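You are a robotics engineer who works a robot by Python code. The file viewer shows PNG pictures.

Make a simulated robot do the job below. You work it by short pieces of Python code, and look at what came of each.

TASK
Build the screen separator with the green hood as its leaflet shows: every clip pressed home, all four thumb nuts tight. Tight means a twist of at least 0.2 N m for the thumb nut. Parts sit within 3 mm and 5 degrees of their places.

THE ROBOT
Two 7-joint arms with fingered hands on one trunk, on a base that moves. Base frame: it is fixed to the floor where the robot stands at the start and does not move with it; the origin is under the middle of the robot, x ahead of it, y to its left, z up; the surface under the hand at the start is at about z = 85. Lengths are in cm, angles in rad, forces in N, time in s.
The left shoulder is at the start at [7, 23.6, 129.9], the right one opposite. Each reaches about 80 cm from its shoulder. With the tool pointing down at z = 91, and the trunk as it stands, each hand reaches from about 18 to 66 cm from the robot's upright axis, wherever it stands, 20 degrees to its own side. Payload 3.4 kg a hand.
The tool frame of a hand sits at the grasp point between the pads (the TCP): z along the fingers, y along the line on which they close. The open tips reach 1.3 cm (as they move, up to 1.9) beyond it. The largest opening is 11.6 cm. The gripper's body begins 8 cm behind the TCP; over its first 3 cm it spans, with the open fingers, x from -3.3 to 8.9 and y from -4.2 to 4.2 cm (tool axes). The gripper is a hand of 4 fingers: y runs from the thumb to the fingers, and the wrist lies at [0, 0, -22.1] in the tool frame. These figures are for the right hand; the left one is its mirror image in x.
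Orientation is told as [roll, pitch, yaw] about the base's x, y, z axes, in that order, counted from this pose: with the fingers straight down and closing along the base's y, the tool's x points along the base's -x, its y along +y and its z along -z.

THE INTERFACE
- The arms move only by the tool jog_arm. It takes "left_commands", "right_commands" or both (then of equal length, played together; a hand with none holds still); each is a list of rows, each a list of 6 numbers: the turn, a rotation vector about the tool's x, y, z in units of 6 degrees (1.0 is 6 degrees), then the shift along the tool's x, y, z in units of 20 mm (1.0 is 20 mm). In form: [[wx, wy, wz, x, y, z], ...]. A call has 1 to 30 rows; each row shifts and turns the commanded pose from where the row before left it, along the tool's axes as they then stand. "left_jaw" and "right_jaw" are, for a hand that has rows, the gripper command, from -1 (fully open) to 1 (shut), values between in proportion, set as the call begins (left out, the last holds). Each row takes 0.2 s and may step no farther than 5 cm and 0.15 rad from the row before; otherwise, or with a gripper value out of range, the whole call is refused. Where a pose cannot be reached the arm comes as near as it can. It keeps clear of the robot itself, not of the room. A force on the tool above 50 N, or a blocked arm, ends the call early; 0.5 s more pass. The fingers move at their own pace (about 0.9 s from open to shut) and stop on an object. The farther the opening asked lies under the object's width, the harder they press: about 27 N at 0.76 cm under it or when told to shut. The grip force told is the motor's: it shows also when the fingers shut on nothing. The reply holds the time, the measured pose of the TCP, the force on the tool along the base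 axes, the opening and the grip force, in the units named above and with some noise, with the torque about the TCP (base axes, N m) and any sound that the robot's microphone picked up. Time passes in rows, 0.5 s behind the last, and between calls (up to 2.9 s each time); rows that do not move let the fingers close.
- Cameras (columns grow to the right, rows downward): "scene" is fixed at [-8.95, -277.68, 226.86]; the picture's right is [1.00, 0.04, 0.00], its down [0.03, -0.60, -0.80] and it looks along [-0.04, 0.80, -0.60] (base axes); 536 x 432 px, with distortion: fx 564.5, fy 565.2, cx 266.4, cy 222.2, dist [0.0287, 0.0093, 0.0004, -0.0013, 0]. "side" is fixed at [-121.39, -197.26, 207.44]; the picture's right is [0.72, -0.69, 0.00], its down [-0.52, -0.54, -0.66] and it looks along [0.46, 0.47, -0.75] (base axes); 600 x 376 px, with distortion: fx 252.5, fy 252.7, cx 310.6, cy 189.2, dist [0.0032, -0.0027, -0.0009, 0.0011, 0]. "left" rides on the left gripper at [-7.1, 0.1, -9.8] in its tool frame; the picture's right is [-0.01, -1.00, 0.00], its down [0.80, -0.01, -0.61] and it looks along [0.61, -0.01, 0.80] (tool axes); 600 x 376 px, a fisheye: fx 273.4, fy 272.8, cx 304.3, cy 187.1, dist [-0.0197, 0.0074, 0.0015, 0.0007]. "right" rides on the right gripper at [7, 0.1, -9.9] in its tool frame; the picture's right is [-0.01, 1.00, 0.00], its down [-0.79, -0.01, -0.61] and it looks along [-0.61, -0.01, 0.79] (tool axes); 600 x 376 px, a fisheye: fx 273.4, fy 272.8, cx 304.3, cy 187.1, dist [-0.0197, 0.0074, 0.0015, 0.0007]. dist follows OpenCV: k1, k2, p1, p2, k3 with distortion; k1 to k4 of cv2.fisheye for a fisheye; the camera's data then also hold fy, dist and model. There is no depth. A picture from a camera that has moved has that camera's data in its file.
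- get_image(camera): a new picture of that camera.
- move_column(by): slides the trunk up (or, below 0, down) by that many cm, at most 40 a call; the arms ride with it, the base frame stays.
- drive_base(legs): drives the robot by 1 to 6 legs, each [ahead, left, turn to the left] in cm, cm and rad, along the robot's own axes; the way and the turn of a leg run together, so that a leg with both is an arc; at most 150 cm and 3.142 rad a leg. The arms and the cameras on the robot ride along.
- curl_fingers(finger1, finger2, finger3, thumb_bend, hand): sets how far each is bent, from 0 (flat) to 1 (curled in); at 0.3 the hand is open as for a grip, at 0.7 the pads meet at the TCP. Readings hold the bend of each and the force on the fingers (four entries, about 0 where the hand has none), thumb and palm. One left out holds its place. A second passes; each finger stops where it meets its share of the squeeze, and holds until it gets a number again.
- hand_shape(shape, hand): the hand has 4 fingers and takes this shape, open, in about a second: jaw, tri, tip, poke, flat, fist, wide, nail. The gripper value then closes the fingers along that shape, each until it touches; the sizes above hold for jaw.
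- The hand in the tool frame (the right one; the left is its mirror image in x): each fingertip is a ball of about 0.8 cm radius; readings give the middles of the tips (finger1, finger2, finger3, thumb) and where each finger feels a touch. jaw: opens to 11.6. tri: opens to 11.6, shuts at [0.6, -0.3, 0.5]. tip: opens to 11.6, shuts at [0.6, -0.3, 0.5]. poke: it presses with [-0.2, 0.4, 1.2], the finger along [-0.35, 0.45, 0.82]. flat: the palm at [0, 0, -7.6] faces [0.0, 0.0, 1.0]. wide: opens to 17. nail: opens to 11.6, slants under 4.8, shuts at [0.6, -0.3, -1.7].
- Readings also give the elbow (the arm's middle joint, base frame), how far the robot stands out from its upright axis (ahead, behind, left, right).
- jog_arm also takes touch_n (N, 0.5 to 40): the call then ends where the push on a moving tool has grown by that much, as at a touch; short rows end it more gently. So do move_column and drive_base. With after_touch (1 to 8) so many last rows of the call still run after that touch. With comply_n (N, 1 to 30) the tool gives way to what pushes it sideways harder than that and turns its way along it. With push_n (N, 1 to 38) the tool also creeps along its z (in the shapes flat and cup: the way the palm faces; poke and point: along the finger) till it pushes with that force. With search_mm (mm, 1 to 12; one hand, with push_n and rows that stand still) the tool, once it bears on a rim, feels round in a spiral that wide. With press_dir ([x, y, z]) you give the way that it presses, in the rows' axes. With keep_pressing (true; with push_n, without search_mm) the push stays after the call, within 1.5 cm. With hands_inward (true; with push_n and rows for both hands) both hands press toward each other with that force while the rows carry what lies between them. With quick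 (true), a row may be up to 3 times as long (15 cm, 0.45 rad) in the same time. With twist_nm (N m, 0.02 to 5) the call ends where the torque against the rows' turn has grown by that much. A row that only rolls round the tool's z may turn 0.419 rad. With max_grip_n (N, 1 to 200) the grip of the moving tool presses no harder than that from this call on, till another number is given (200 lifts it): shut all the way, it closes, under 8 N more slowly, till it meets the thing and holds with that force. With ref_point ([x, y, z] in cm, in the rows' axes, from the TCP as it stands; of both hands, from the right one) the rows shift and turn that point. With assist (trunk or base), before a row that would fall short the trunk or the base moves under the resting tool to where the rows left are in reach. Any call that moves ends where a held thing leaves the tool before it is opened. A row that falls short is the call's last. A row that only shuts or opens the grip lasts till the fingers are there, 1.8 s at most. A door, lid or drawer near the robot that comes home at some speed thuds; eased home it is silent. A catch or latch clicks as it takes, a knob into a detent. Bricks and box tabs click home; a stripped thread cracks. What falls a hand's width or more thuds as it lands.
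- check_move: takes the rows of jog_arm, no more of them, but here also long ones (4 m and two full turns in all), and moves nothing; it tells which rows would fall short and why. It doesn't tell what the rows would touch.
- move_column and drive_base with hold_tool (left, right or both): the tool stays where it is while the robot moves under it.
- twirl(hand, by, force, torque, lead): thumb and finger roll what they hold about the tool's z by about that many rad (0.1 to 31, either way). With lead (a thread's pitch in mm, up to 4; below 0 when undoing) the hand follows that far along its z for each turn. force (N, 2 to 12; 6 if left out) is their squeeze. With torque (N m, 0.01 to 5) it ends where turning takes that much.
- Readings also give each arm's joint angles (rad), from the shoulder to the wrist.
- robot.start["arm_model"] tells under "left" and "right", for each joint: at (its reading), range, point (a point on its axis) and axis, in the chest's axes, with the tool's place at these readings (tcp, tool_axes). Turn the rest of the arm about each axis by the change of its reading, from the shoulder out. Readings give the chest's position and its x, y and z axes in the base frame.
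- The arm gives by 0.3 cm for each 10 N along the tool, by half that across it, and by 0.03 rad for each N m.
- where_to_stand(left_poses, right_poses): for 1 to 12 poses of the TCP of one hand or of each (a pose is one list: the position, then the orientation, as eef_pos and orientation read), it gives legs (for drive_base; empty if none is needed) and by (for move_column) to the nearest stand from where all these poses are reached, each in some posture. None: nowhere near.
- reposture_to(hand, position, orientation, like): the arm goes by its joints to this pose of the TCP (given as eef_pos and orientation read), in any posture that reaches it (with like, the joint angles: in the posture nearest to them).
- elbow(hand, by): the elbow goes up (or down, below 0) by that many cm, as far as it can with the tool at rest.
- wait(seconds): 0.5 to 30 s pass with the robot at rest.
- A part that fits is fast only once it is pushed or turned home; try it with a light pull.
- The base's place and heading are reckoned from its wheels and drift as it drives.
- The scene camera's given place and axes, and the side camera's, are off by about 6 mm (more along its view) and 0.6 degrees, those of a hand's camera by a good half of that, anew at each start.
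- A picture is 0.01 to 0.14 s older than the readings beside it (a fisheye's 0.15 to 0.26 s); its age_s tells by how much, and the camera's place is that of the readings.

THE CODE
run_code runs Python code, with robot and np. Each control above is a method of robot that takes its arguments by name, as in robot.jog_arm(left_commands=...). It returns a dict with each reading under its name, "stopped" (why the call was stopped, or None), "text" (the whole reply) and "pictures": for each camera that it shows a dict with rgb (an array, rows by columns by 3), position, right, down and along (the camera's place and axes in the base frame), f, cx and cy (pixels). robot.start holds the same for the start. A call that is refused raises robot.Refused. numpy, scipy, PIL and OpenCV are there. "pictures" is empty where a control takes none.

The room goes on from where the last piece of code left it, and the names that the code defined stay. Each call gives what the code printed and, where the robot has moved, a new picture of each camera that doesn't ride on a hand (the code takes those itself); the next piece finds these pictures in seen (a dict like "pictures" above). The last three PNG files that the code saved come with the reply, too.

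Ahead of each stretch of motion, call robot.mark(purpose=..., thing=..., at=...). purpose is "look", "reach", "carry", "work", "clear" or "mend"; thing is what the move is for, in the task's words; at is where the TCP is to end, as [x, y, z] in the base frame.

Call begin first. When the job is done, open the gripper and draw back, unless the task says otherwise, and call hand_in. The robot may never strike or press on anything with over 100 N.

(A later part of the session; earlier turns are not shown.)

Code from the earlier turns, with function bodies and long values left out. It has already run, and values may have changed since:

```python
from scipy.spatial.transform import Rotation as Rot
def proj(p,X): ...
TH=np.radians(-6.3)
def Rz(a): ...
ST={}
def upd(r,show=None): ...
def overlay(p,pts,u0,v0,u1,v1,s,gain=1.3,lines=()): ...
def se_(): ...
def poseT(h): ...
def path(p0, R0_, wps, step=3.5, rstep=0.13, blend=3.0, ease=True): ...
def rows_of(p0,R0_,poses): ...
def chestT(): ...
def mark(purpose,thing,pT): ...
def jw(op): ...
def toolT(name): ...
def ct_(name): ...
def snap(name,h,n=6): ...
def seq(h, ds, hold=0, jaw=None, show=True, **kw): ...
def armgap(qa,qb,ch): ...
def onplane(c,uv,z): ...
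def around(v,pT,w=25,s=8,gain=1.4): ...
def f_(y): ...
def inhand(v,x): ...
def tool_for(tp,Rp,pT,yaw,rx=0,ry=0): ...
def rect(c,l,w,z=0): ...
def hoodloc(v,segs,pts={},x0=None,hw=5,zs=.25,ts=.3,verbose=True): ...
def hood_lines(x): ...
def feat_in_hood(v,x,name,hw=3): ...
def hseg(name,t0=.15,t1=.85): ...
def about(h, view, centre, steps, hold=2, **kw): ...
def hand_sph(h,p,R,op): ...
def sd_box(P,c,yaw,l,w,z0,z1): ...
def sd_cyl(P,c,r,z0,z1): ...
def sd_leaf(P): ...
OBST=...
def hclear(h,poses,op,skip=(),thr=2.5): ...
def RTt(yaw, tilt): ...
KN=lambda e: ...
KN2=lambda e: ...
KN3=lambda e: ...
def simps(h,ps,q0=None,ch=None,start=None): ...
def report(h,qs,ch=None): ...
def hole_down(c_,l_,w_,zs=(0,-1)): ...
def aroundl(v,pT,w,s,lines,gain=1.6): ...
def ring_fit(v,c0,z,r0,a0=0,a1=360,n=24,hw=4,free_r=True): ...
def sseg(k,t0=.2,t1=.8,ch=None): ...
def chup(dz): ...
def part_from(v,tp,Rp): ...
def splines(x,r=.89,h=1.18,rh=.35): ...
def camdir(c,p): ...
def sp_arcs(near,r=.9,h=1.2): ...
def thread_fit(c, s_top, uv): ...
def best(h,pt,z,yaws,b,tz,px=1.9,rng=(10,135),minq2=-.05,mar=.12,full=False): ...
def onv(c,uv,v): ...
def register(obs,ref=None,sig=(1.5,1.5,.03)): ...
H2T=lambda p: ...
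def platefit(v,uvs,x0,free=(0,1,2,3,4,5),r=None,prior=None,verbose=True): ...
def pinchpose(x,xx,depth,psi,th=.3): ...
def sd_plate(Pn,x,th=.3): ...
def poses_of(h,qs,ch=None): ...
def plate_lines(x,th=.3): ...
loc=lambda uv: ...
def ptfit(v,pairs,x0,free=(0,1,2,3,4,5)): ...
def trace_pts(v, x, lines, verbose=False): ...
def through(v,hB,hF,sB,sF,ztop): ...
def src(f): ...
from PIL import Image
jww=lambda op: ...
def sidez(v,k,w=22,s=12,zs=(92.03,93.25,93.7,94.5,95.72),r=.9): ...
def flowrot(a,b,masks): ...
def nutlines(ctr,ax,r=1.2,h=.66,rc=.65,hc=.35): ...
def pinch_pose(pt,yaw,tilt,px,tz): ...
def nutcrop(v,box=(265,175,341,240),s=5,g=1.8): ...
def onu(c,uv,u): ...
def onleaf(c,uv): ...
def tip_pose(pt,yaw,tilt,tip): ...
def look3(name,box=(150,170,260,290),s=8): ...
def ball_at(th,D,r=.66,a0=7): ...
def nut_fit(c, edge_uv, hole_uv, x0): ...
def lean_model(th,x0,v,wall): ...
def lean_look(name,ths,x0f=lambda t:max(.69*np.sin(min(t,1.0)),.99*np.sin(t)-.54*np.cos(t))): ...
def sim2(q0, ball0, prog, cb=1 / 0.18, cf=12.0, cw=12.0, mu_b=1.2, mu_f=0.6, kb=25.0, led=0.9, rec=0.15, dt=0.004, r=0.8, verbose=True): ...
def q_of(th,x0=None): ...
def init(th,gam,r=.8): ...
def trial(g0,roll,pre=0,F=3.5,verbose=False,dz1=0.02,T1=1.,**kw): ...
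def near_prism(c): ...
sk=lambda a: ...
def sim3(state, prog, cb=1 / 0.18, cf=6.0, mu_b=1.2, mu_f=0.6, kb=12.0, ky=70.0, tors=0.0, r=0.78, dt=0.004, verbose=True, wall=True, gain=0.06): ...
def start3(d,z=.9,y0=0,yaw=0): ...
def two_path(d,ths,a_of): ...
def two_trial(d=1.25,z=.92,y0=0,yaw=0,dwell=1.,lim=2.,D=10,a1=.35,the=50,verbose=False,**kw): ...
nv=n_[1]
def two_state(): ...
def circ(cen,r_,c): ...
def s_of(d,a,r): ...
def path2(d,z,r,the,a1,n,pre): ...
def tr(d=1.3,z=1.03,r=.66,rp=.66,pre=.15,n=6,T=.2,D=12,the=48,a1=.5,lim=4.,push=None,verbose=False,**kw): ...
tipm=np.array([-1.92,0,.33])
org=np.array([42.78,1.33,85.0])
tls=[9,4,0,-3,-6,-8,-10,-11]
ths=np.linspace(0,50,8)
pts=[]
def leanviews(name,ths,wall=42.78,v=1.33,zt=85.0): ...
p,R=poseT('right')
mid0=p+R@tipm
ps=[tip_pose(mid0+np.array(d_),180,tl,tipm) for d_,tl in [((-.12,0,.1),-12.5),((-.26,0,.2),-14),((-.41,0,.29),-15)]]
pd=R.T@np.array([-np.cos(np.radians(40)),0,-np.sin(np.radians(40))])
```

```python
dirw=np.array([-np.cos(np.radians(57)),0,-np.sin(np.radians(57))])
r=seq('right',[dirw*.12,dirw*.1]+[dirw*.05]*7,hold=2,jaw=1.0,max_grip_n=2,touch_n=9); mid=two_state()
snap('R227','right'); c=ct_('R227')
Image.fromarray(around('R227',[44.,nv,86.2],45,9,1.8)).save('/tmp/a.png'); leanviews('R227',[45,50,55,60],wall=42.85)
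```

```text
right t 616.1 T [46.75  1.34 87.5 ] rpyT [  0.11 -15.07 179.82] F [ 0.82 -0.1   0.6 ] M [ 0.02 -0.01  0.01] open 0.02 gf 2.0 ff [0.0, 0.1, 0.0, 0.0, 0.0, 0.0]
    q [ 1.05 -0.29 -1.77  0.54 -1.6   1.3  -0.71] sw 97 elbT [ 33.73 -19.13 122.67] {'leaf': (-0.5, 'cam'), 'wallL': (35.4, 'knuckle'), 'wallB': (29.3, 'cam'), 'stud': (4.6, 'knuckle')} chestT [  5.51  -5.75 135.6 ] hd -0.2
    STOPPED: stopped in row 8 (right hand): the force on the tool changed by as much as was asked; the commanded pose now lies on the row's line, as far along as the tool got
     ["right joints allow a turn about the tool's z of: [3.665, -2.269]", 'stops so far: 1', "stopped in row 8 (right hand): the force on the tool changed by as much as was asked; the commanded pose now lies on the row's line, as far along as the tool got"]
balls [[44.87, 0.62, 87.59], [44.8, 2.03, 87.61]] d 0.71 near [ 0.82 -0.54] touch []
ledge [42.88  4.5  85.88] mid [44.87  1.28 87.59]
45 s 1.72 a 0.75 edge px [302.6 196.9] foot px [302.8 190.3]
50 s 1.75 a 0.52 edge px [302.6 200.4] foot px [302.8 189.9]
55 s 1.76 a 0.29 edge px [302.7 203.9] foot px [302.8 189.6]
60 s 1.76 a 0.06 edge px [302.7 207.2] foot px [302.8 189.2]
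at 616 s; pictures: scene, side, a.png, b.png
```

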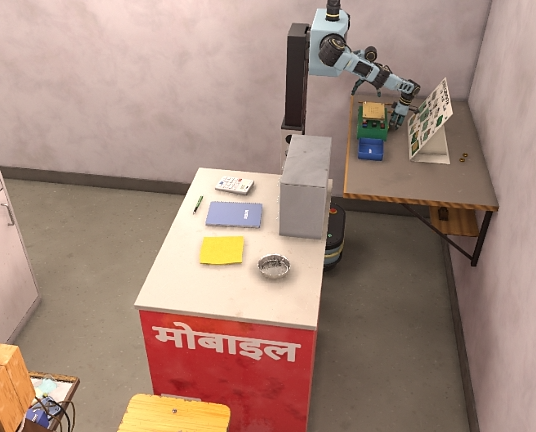

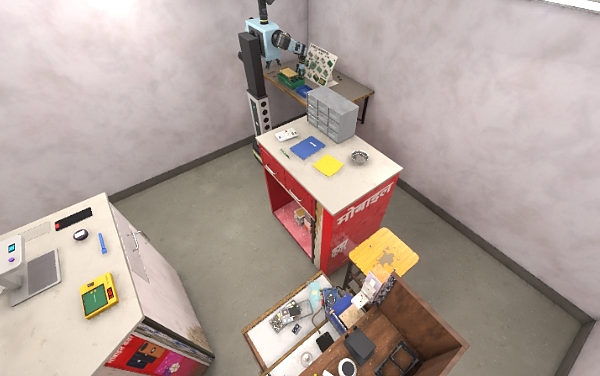

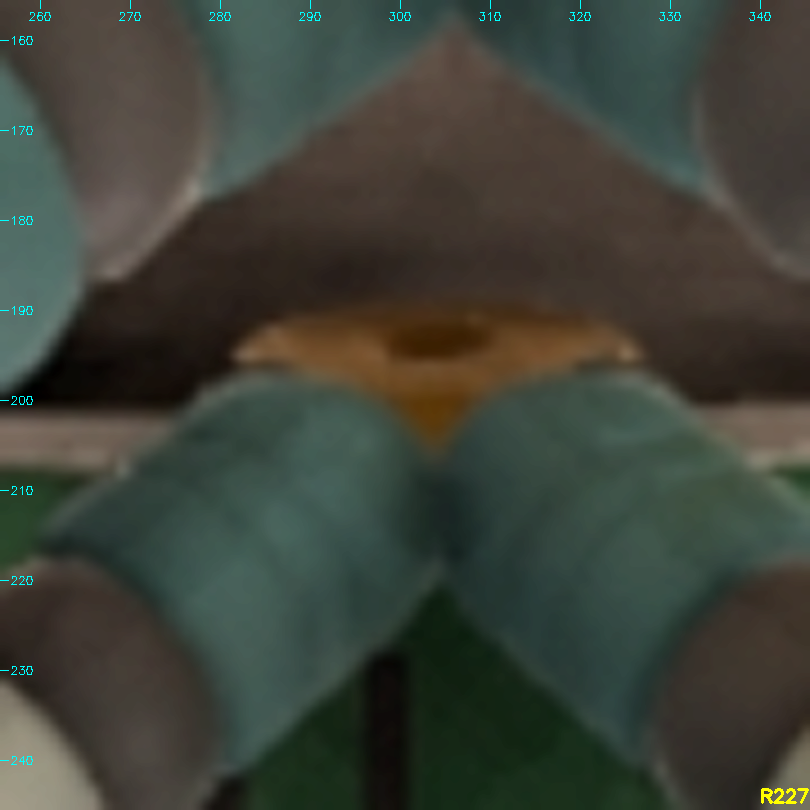

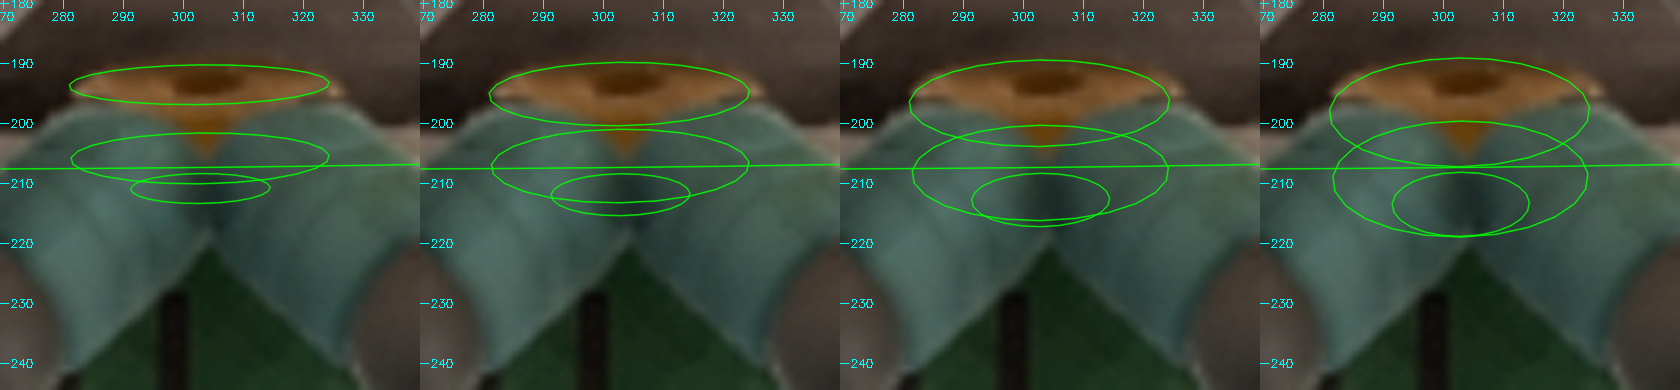

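```python
def wedge(adv,op=None,dt_=0,n=2,ang=56,hold=2,**kw):
    p,R=poseT('right'); tp=np.array(ST['right_fingertips']); tm=np.array([-1.92,0,tp[[1,2],2].mean()]); m0=p+R@tm; d_=-np.array([np.cos(np.radians(ang)),0,np.sin(np.radians(ang))]); ps=[]
    for i in range(1,n+1):
        R1=R@Rot.from_rotvec([0,np.radians(dt_)*i/n,0]).as_matrix(); ps.append((m0+d_*adv*i/n-R1@tm,R1))
    a=dict(right_commands=rows_of(p,R,ps)+[[0]*6]*hold)
    if op is not None: a['right_jaw']=jw(op)
    r=upd(robot.jog_arm(**a,**kw)); F=Rz(se_()[2]-TH)@ST['right_force']; print('t',ST['time'],'F',F.round(1),'op',ST['right_opening'],'gf',ST['right_gripper_force'],'ff',ST['right_finger forces'][:4],'tilt %.1f'%np.degrees(np.arcsin(poseT('right')[1][2,0])),r.get('stopped')); return two_state(),F
mid,F=wedge(.28)
if 4<np.hypot(F[0],F[2])<11: mid,F=wedge(.12,op=.6,n=1)
snap('R228','right'); c=ct_('R228')
Image.fromarray(around('R228',[44.,nv,86.2],45,9,1.8)).save('/tmp/a.png'); leanviews('R228',[45,50,55,60],wall=42.85)
```

```text
t 617.0 F [ 5.  -1.2  6.6] op 0.02 gf 1.8 ff [0.1, 6.1, 3.2, 0.0] tilt -15.1 None
balls [[44.85, 0.5, 87.58], [44.77, 1.91, 87.6]] d 0.71 near [ 0.82 -0.54] touch [(1, [-0.65, -0.08, -0.71]), (2, [-0.51, -0.13, -0.63])]
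t 618.1 F [ 1.3 -1.3  2.5] op 0.62 gf 0.0 ff [0.0, 2.4, 0.3, 0.1] tilt -15.1 None
balls [[44.47, 0.25, 87.2], [44.49, 2.47, 87.24]] d 1.11 near [ 1.06 -1.09] touch [(1, [-0.22, 0.33, -0.3]), (2, [-0.34, -0.48, -0.49])]
ledge [42.88  4.4  85.88] mid [44.49  1.33 87.26]
45 s 1.22 a 0.78 edge px [302.  196.5] foot px [302.3 189.9]
50 s 1.25 a 0.60 edge px [302.  200.1] foot px [302.2 189.4]
55 s 1.28 a 0.41 edge px [302.1 203.7] foot px [302.2 189.1]
60 s 1.29 a 0.23 edge px [302.1 207.1] foot px [302.2 188.7]
at 618 s; pictures: scene, side, a.png, b.png
```

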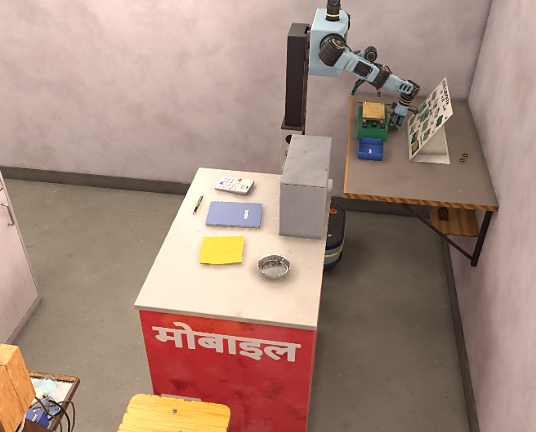

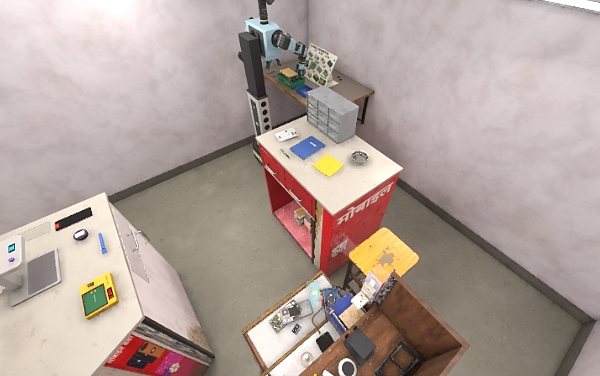

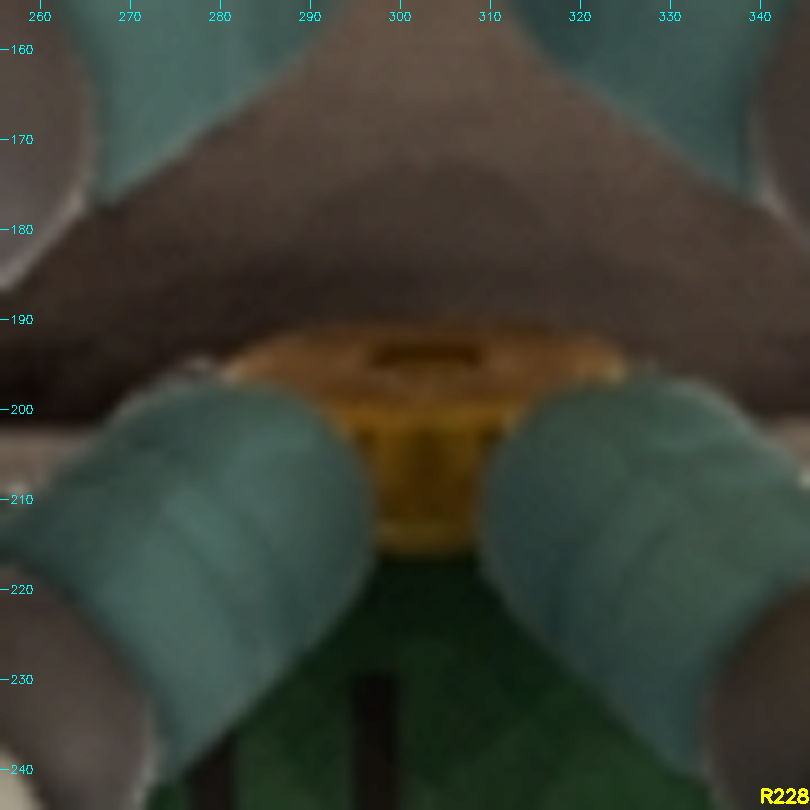

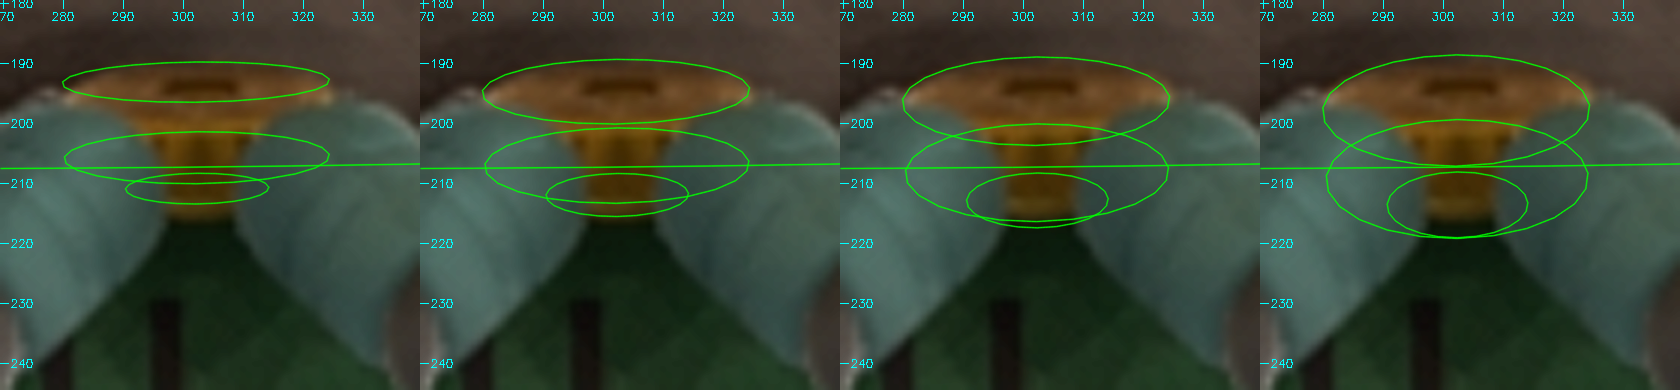

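```python
mid,F=wedge(.2,ang=45,hold=6)
snap('R229','right'); c=ct_('R229'); a1=around('R229',[44.,nv,86.2],36,8,1.8)
if 4<np.hypot(F[0],F[2])<11: mid,F=wedge(.14,op=.98,n=1)
snap('R230','right'); c=ct_('R230')
Image.fromarray(np.hstack([a1,around('R230',[44.,nv,86.2],36,8,1.8)])).save('/tmp/a.png'); leanviews('R230',[50,55,60],wall=42.85)
```

```text
t 619.9 F [ 3.7 -0.8  5.5] op 0.57 gf 0.0 ff [0.1, 5.5, 2.7, 0.0] tilt -15.1 None
balls [[44.39, 0.01, 87.44], [44.4, 2.46, 87.4]] d 1.23 near [ 1.06 -1.09] touch [(1, [-0.19, 0.61, -0.36]), (2, [-0.23, -0.4, -0.36])]
t 620.6 F [3.2 0.5 4.7] op 1.09 gf 0.1 ff [0.0, 3.7, 2.7, 0.1] tilt -15.1 None
balls [[44.48, 0.06, 87.13], [44.53, 2.45, 87.19]] d 1.19 near [ 1.31 -1.3 ] touch [(1, [-0.16, 0.33, -0.3]), (2, [-0.23, -0.41, -0.34])]
ledge [42.87  4.31 85.88] mid [44.4   1.25 87.17]
50 s 1.13 a 0.61 edge px [301.1 202.5] foot px [301.4 191.3]
55 s 1.15 a 0.44 edge px [301.1 206.1] foot px [301.4 190.9]
60 s 1.17 a 0.26 edge px [301.1 209.6] foot px [301.4 190.6]
at 621 s; pictures: scene, side, a.png, b.png
```

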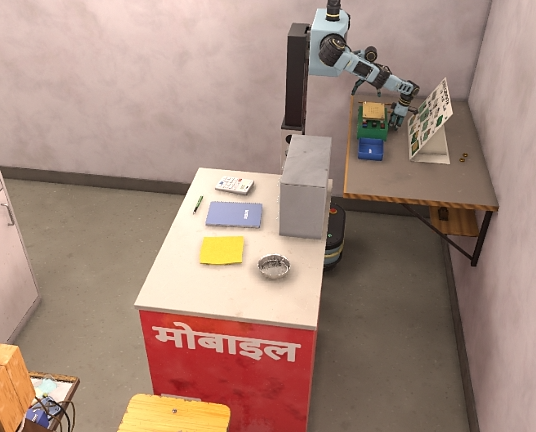

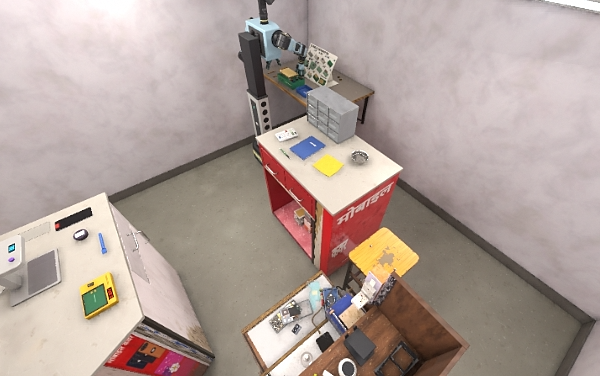

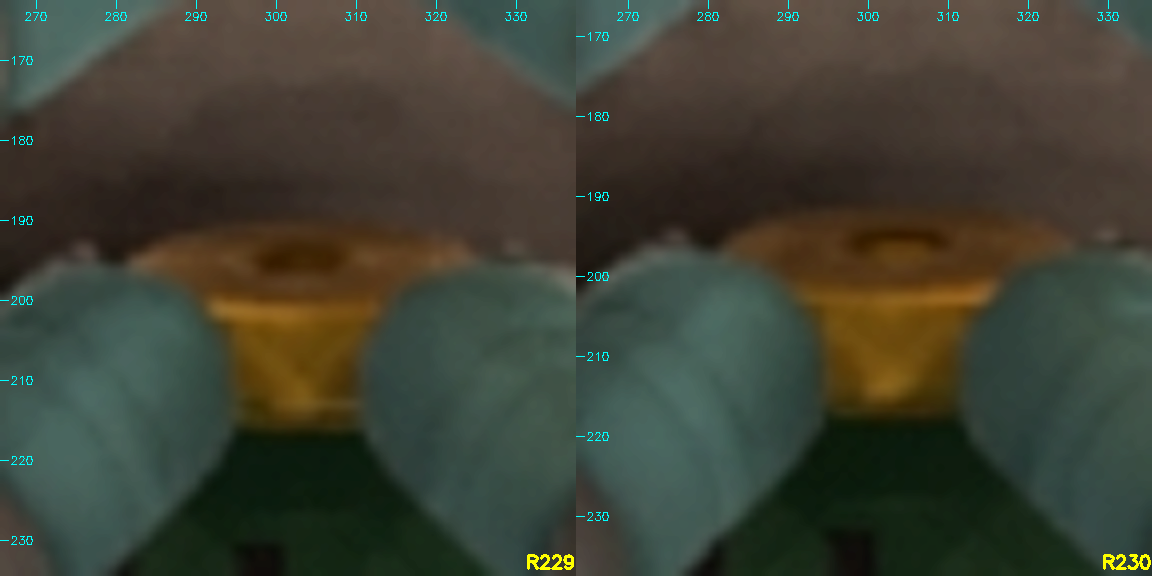

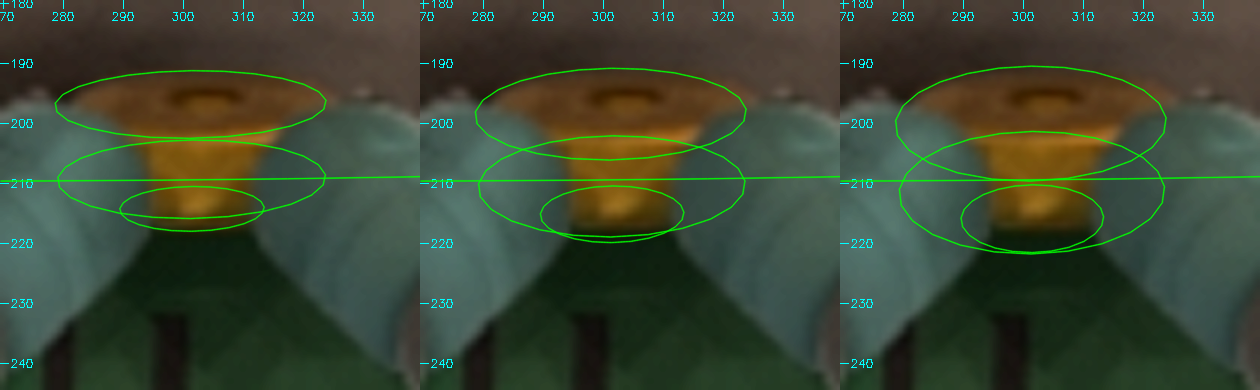

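```python
mid,F=wedge(.25,op=1.35,n=2,ang=52,hold=3)
snap('R231','right'); c=ct_('R231'); a1=around('R231',[44.,nv,86.2],36,8,1.8)
Image.fromarray(a1).save('/tmp/a.png'); leanviews('R231',[50,55,60],wall=42.85)
```

```text
t 621.7 F [3.5 0.1 7.3] op 1.42 gf 0.0 ff [0.9, 2.3, 1.9, 0.0] tilt -15.0 None
balls [[44.23, -0.36, 86.86], [44.22, 2.83, 86.89]] d 1.59 near [ 1.43 -1.45] touch [(0, [0.2, -0.15, -0.93]), (1, [-0.29, 0.52, -0.27]), (2, [-0.28, -0.49, -0.34]), (3, [0.25, 0.15, -1.09])]
ledge [42.86  4.4  85.88] mid [44.24  1.24 86.85]
50 s 0.78 a 0.53 edge px [303.8 204. ] foot px [303.8 192.5]
55 s 0.80 a 0.39 edge px [303.8 207.7] foot px [303.8 192.1]
60 s 0.81 a 0.24 edge px [303.8 211.2] foot px [303.8 191.8]
at 622 s; pictures: scene, side, a.png, b.png
```

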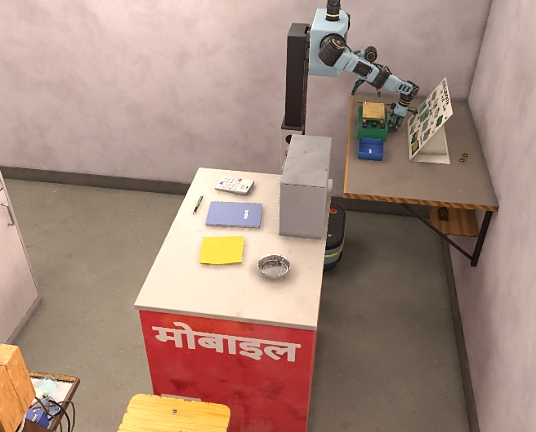

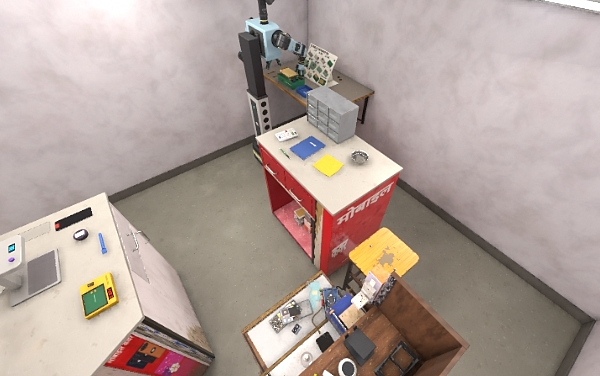

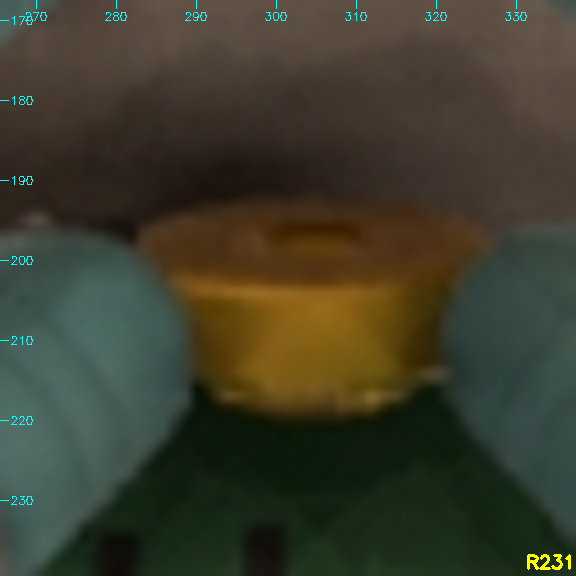

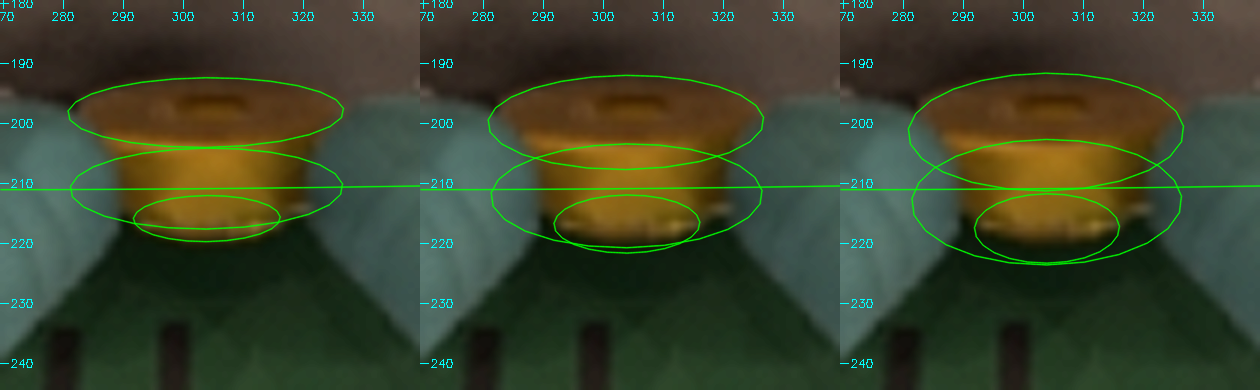

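```python
mid,F=wedge(.6,dt_=12.5,n=11,ang=62,hold=3)
snap('R232','right'); c=ct_('R232'); a1=around('R232',[44.,nv,86.2],40,9,1.8)
Image.fromarray(a1).save('/tmp/a.png'); leanviews('R232',[45,50,55,60],wall=42.85)
```

```text
t 625.1 F [ 7.9 -1.2 14.1] op 1.29 gf 0.0 ff [0.0, 10.4, 9.4, 0.0] tilt -2.7 None
balls [[44.0, -0.51, 86.51], [43.97, 2.71, 86.53]] d 1.61 near [ 1.44 -1.41] touch [(1, [-0.2, 0.52, -0.15]), (2, [-0.13, -0.4, -0.14])]
ledge [42.78  4.22 85.88] mid [44.03  1.12 86.64]
45 s 0.46 a 0.67 edge px [300.9 197.8] foot px [301.6 199.8]
50 s 0.48 a 0.56 edge px [300.9 201.5] foot px [301.6 199.3]
55 s 0.51 a 0.44 edge px [300.9 205.3] foot px [301.6 198.8]
60 s 0.52 a 0.32 edge px [300.9 209.1] foot px [301.6 198.4]
at 625 s; pictures: scene, side, a.png, b.png
```

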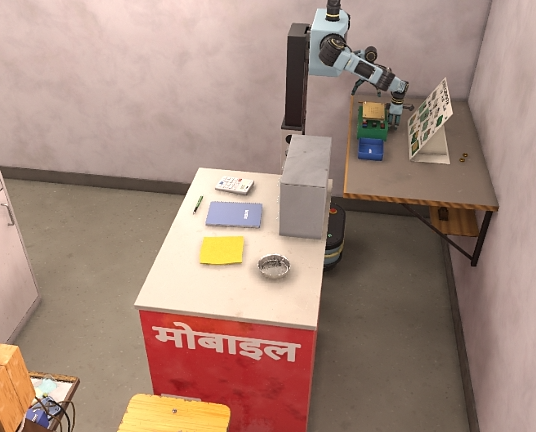

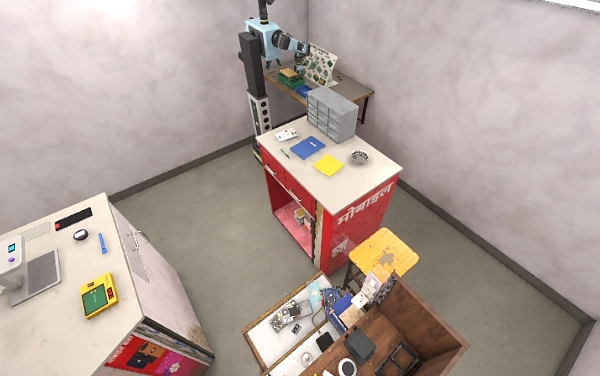

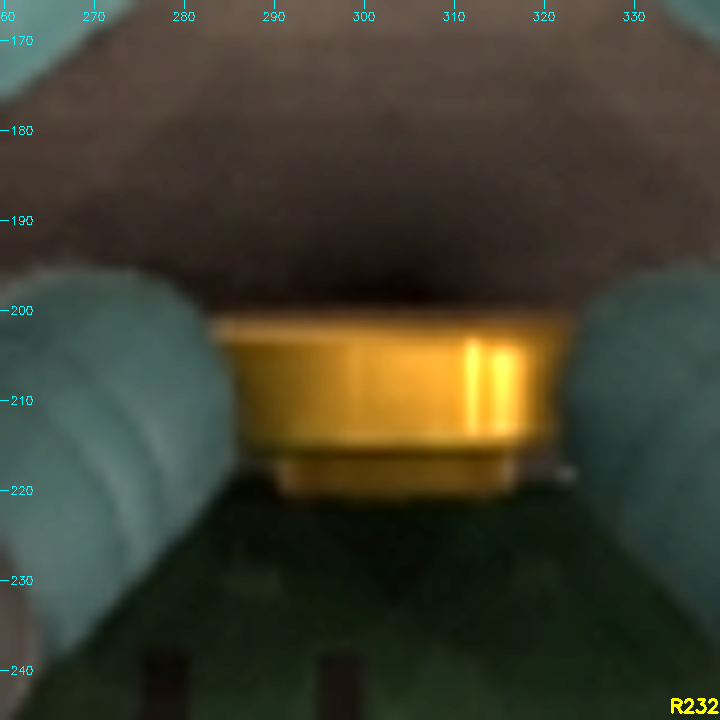

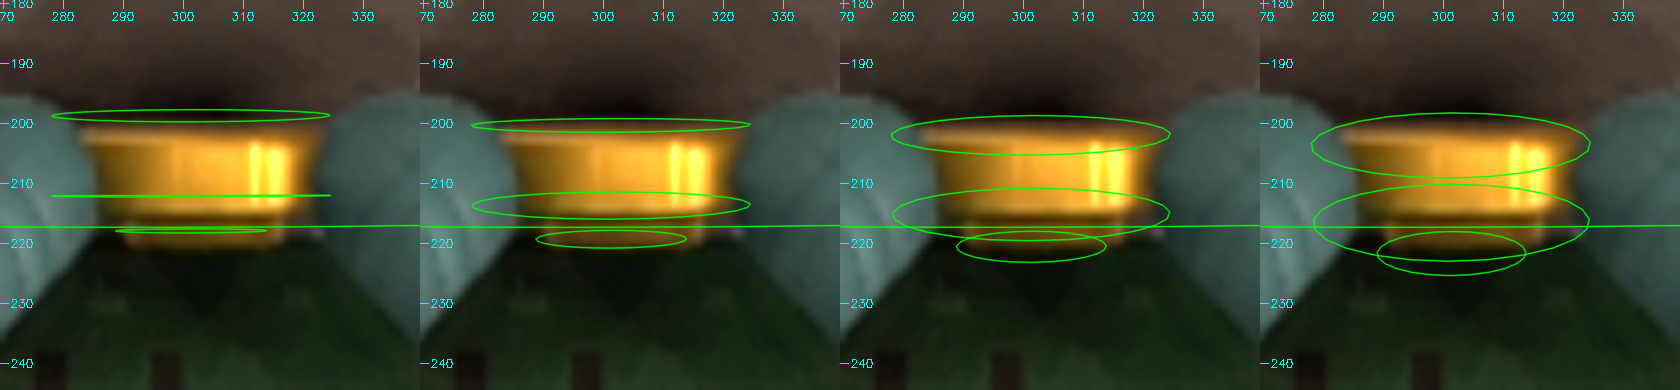

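```python
mid,F=wedge(-.08,op=1.75,dt_=1.,n=1,ang=80,hold=3)
snap('R233','right'); c=ct_('R233'); a1=around('R233',[44.,nv,86.2],40,9,1.8)
Image.fromarray(a1).save('/tmp/a.png'); leanviews('R233',[45,50,55,60],wall=42.85)
```

```text
t 626.2 F [ 6.8 -2.   9.7] op 1.64 gf 0.1 ff [0.0, 9.1, 7.1, 0.1] tilt -1.6 None
balls [[44.02, -0.41, 86.54], [44.08, 2.74, 86.65]] d 1.58 near [ 1.76 -1.54] touch [(1, [-0.12, 0.43, -0.14]), (2, [-0.22, -0.44, -0.36])]
ledge [42.82  4.15 85.88] mid [44.12  1.13 86.73]
45 s 0.59 a 0.67 edge px [299.7 198.9] foot px [300.5 201.5]
50 s 0.61 a 0.54 edge px [299.8 202.6] foot px [300.5 201. ]
55 s 0.63 a 0.41 edge px [299.8 206.4] foot px [300.5 200.5]
60 s 0.64 a 0.28 edge px [299.8 210.2] foot px [300.5 200.1]
at 626 s; pictures: scene, side, a.png, b.png
```

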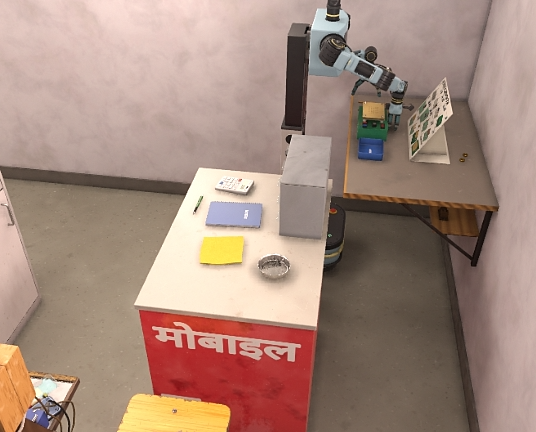

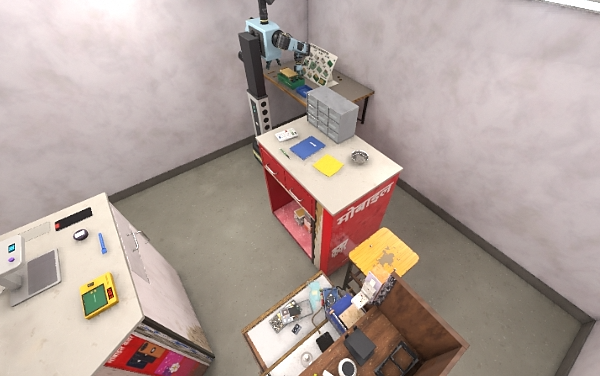

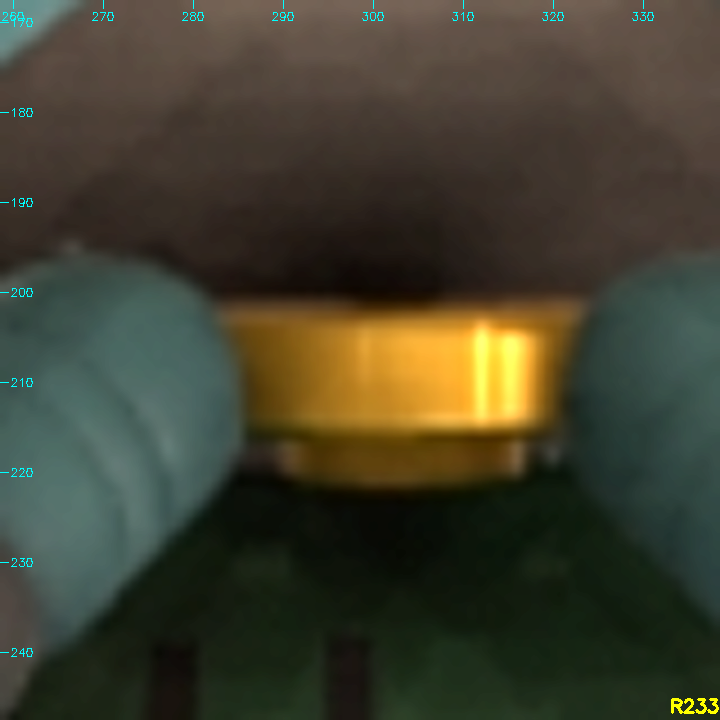

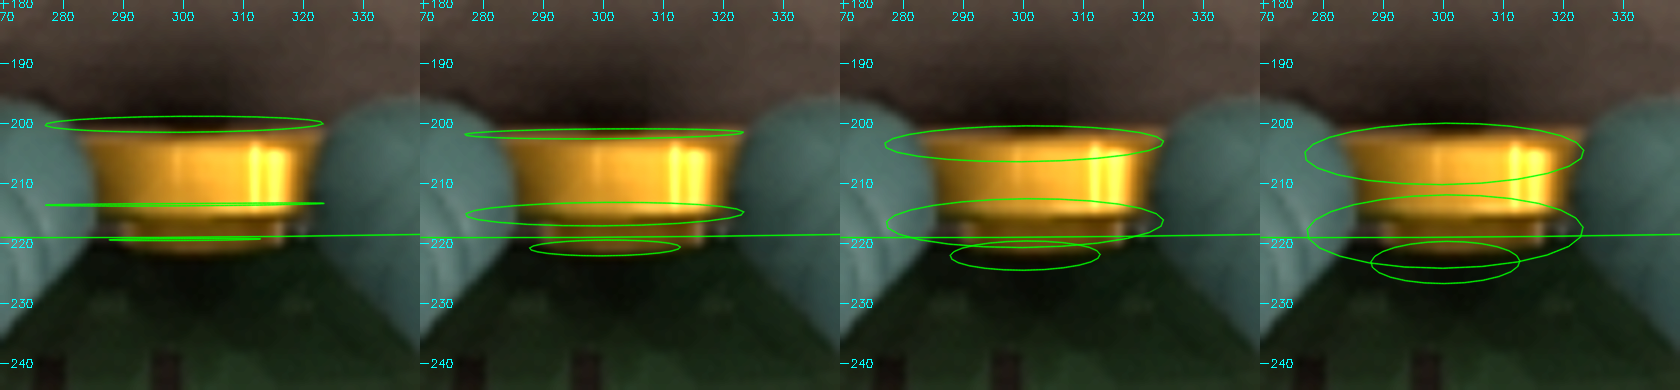

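```python
mid,F=wedge(.03,op=2.08,dt_=0,n=1,ang=55,hold=3)
snap('R234','right'); c=ct_('R234'); a1=around('R234',[44.,nv,86.2],40,9,1.8)
Image.fromarray(a1).save('/tmp/a.png'); leanviews('R234',[45,50,55,60],wall=42.85)
```

```text
t 628.3 F [ 1.9 -1.9  2.3] op 1.98 gf 0.1 ff [0.1, 2.1, 1.4, 0.0] tilt -1.4 None
balls [[43.93, -0.56, 86.43], [43.97, 3.08, 86.32]] d 1.82 near [ 1.78 -1.78] touch [(1, [0.03, 0.71, -0.02]), (2, [0.02, -0.67, 0.02])]
ledge [42.82  4.18 85.88] mid [43.91  1.28 86.41]
45 s 0.21 a 0.60 edge px [301.6 199.4] foot px [302.  202.1]
50 s 0.23 a 0.50 edge px [301.6 203.3] foot px [302.  201.5]
55 s 0.25 a 0.41 edge px [301.6 207.1] foot px [302.  201.1]
60 s 0.27 a 0.31 edge px [301.7 211. ] foot px [302.  200.6]
at 628 s; pictures: scene, side, a.png, b.png
```

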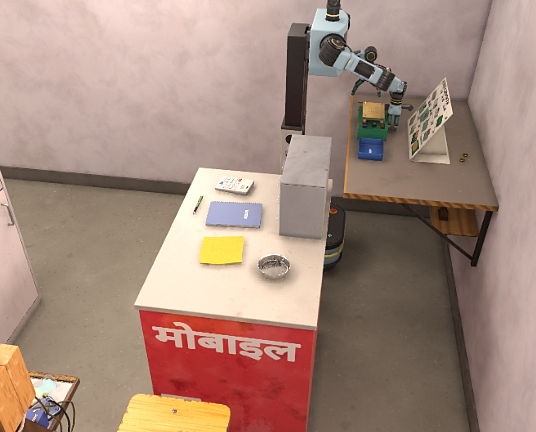

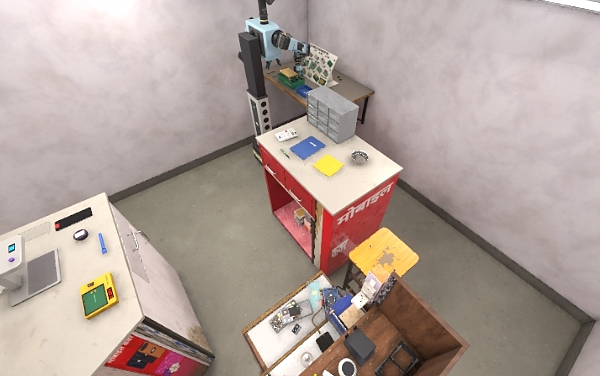

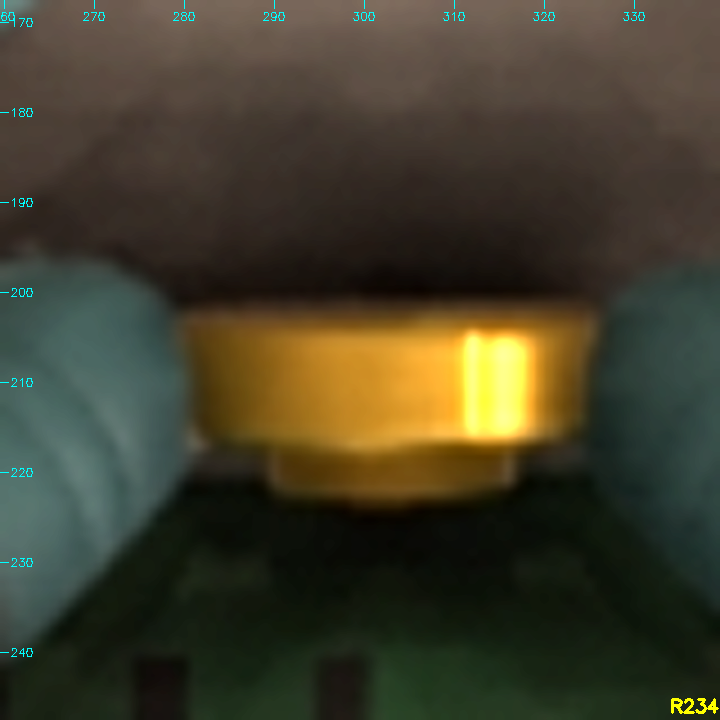

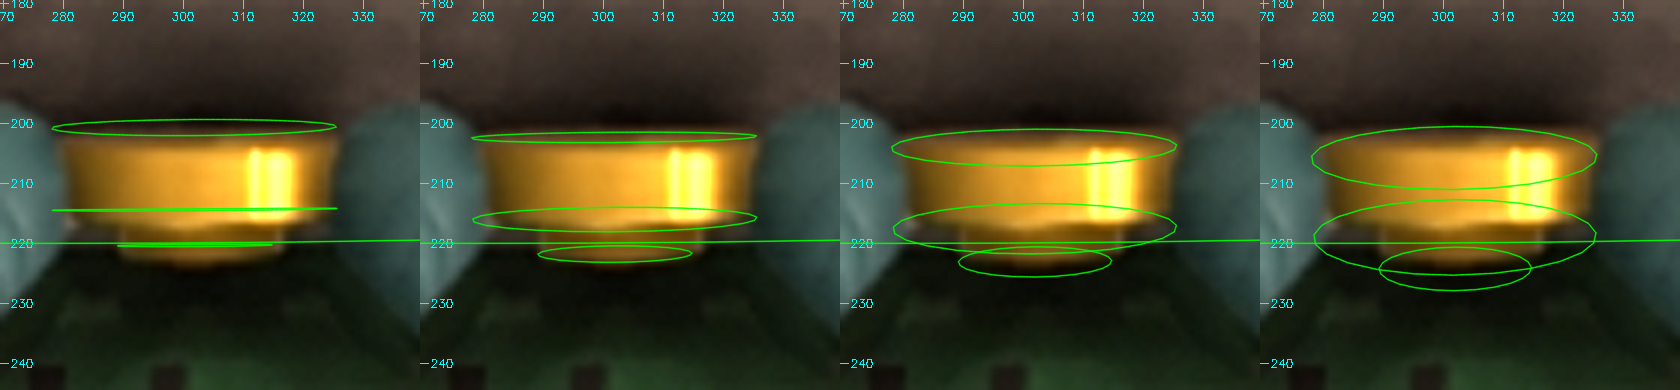

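```python
p,R=poseT('right'); tipm=np.array([-1.92,0,.47]); m0=p+R@tipm; print(m0)
def flip_path(tl_end=68,zend=86.5):
    W=[(m0+[.5,0,.7],180,-1),(m0+[2.2,0,1.4],188,3),([47.9,1.3,88.0],215,16),([48.5,1.3,87.8],250,40),([48.6,1.3,87.2],268,60),([48.6,1.3,zend],270,tl_end)]
    # pinch point follows the path
    ps=path(m0,R,[(np.array(a,float),RTt(y,t)) for a,y,t in W],step=1.3,rstep=.14,blend=.6)
    return [(a-Rr@tipm,Rr) for a,Rr in ps]
ps=flip_path(); print(len(ps))
for i in range(0,len(ps),2): print(i,hclear('right',ps[i:i+2],2.0,skip=('nutA',)))
rows=rows_of(p,R,ps); print(np.abs(np.array(rows)[:,:3]).max(),robot.check_move(right_commands=rows)['text'])
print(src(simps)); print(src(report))
```

```text
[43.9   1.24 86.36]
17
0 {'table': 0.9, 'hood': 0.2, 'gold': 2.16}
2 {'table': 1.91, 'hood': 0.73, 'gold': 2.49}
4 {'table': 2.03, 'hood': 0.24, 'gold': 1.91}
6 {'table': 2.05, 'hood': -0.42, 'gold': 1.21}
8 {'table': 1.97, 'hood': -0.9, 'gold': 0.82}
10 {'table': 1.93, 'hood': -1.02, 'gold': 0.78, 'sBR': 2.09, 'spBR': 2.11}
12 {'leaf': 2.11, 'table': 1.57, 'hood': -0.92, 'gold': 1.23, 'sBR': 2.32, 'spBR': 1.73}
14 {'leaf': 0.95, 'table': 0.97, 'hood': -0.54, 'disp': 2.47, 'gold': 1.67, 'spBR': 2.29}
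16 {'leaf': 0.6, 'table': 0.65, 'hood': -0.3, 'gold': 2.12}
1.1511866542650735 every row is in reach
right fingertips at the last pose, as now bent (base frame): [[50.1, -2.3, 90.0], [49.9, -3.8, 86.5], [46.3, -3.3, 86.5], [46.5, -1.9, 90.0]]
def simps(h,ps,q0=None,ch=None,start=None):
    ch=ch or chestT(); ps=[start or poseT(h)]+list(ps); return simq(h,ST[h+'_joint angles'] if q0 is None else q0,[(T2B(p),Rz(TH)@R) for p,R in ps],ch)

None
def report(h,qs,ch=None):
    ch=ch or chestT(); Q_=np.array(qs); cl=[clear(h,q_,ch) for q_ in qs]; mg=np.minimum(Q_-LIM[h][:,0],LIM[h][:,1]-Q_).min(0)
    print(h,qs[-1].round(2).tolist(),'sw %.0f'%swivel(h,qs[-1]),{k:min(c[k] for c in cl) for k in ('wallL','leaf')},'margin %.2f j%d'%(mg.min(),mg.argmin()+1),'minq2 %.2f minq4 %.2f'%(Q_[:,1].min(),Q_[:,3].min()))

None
at 628 s; pictures: scene, side
```

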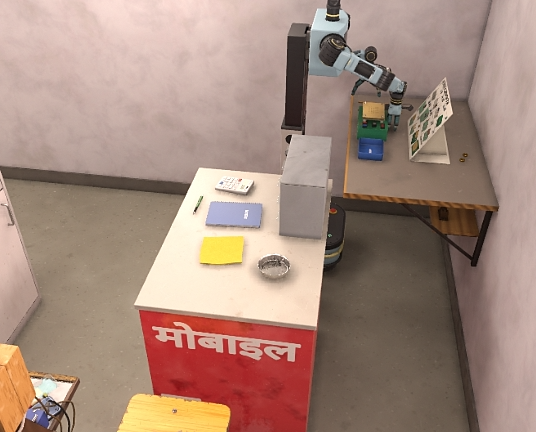

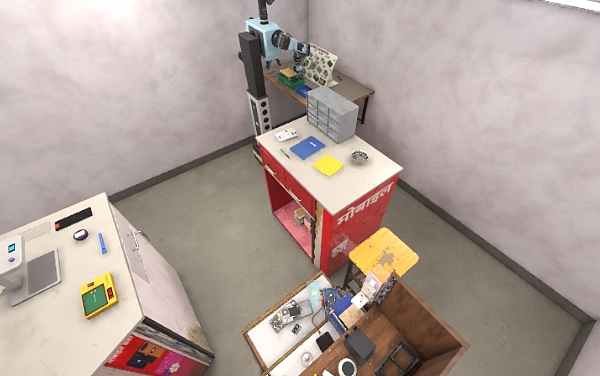

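```python
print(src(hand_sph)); print({k:v for k,v in OBST.items() if k in('gold','hood','sBR','sFR','sFL','sBL')})
def flip_path(yw=255,tl_end=68,zend=96.0,pt=(35.6,5.0)):
    W=[(m0+[.5,0,.8],180,-1),(m0+[1.6,0,3],180,0),([45.6,1.4,93.5],186,3),([44.6,1.8,97.8],200,12),([40.5,3.2,98.6],225,35),([pt[0]+.5,pt[1]-.2,97.6],yw-5,60),([*pt,zend],yw,tl_end)]
    ps=path(m0,R,[(np.array(a,float),RTt(y,t)) for a,y,t in W],step=3.,rstep=.145,blend=1.)
    return [(a-Rr@tipm,Rr) for a,Rr in ps]
ps=flip_path(); print(len(ps))
for i in range(0,len(ps),2): print(i,(ps[i][0]+ps[i][1]@tipm).round(1),hclear('right',ps[i:i+2],2.0,skip=('nutA',)))
rows=rows_of(p,R,ps); print(np.linalg.norm(np.array(rows)[:,:3],axis=1).max()*np.radians(6),robot.check_move(right_commands=rows)['text'])
qs=simps('right',ps); report('right',qs); print(min(armgap(np.array(ST['left_joint angles']),q_,chestT()) for q_ in qs))
```

```text
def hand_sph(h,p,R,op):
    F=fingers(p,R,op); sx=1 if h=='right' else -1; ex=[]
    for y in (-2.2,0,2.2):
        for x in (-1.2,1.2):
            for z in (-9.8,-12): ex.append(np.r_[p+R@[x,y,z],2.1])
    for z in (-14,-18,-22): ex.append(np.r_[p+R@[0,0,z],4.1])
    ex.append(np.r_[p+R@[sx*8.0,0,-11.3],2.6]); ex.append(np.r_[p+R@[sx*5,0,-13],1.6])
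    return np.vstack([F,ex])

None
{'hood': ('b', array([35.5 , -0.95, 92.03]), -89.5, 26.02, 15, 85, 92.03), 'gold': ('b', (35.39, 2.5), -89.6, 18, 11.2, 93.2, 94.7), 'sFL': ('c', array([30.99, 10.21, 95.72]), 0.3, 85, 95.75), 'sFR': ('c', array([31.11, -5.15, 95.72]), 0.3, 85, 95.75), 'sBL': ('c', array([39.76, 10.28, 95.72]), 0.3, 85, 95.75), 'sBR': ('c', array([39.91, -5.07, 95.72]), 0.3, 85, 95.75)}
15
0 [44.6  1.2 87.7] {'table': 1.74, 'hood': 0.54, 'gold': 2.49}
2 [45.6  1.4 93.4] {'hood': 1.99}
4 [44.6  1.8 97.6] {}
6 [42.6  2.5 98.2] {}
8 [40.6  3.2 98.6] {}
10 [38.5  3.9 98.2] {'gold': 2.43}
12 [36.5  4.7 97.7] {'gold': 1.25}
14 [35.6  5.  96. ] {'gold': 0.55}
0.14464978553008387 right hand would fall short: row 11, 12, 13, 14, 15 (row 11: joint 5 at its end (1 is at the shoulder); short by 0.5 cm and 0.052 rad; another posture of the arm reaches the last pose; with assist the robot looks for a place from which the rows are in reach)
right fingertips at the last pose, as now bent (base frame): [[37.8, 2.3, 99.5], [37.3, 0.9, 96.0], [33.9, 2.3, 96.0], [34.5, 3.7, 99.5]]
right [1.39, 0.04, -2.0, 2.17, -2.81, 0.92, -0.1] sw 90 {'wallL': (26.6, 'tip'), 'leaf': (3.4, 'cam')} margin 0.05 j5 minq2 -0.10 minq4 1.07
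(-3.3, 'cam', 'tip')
at 628 s; pictures: scene, side
```

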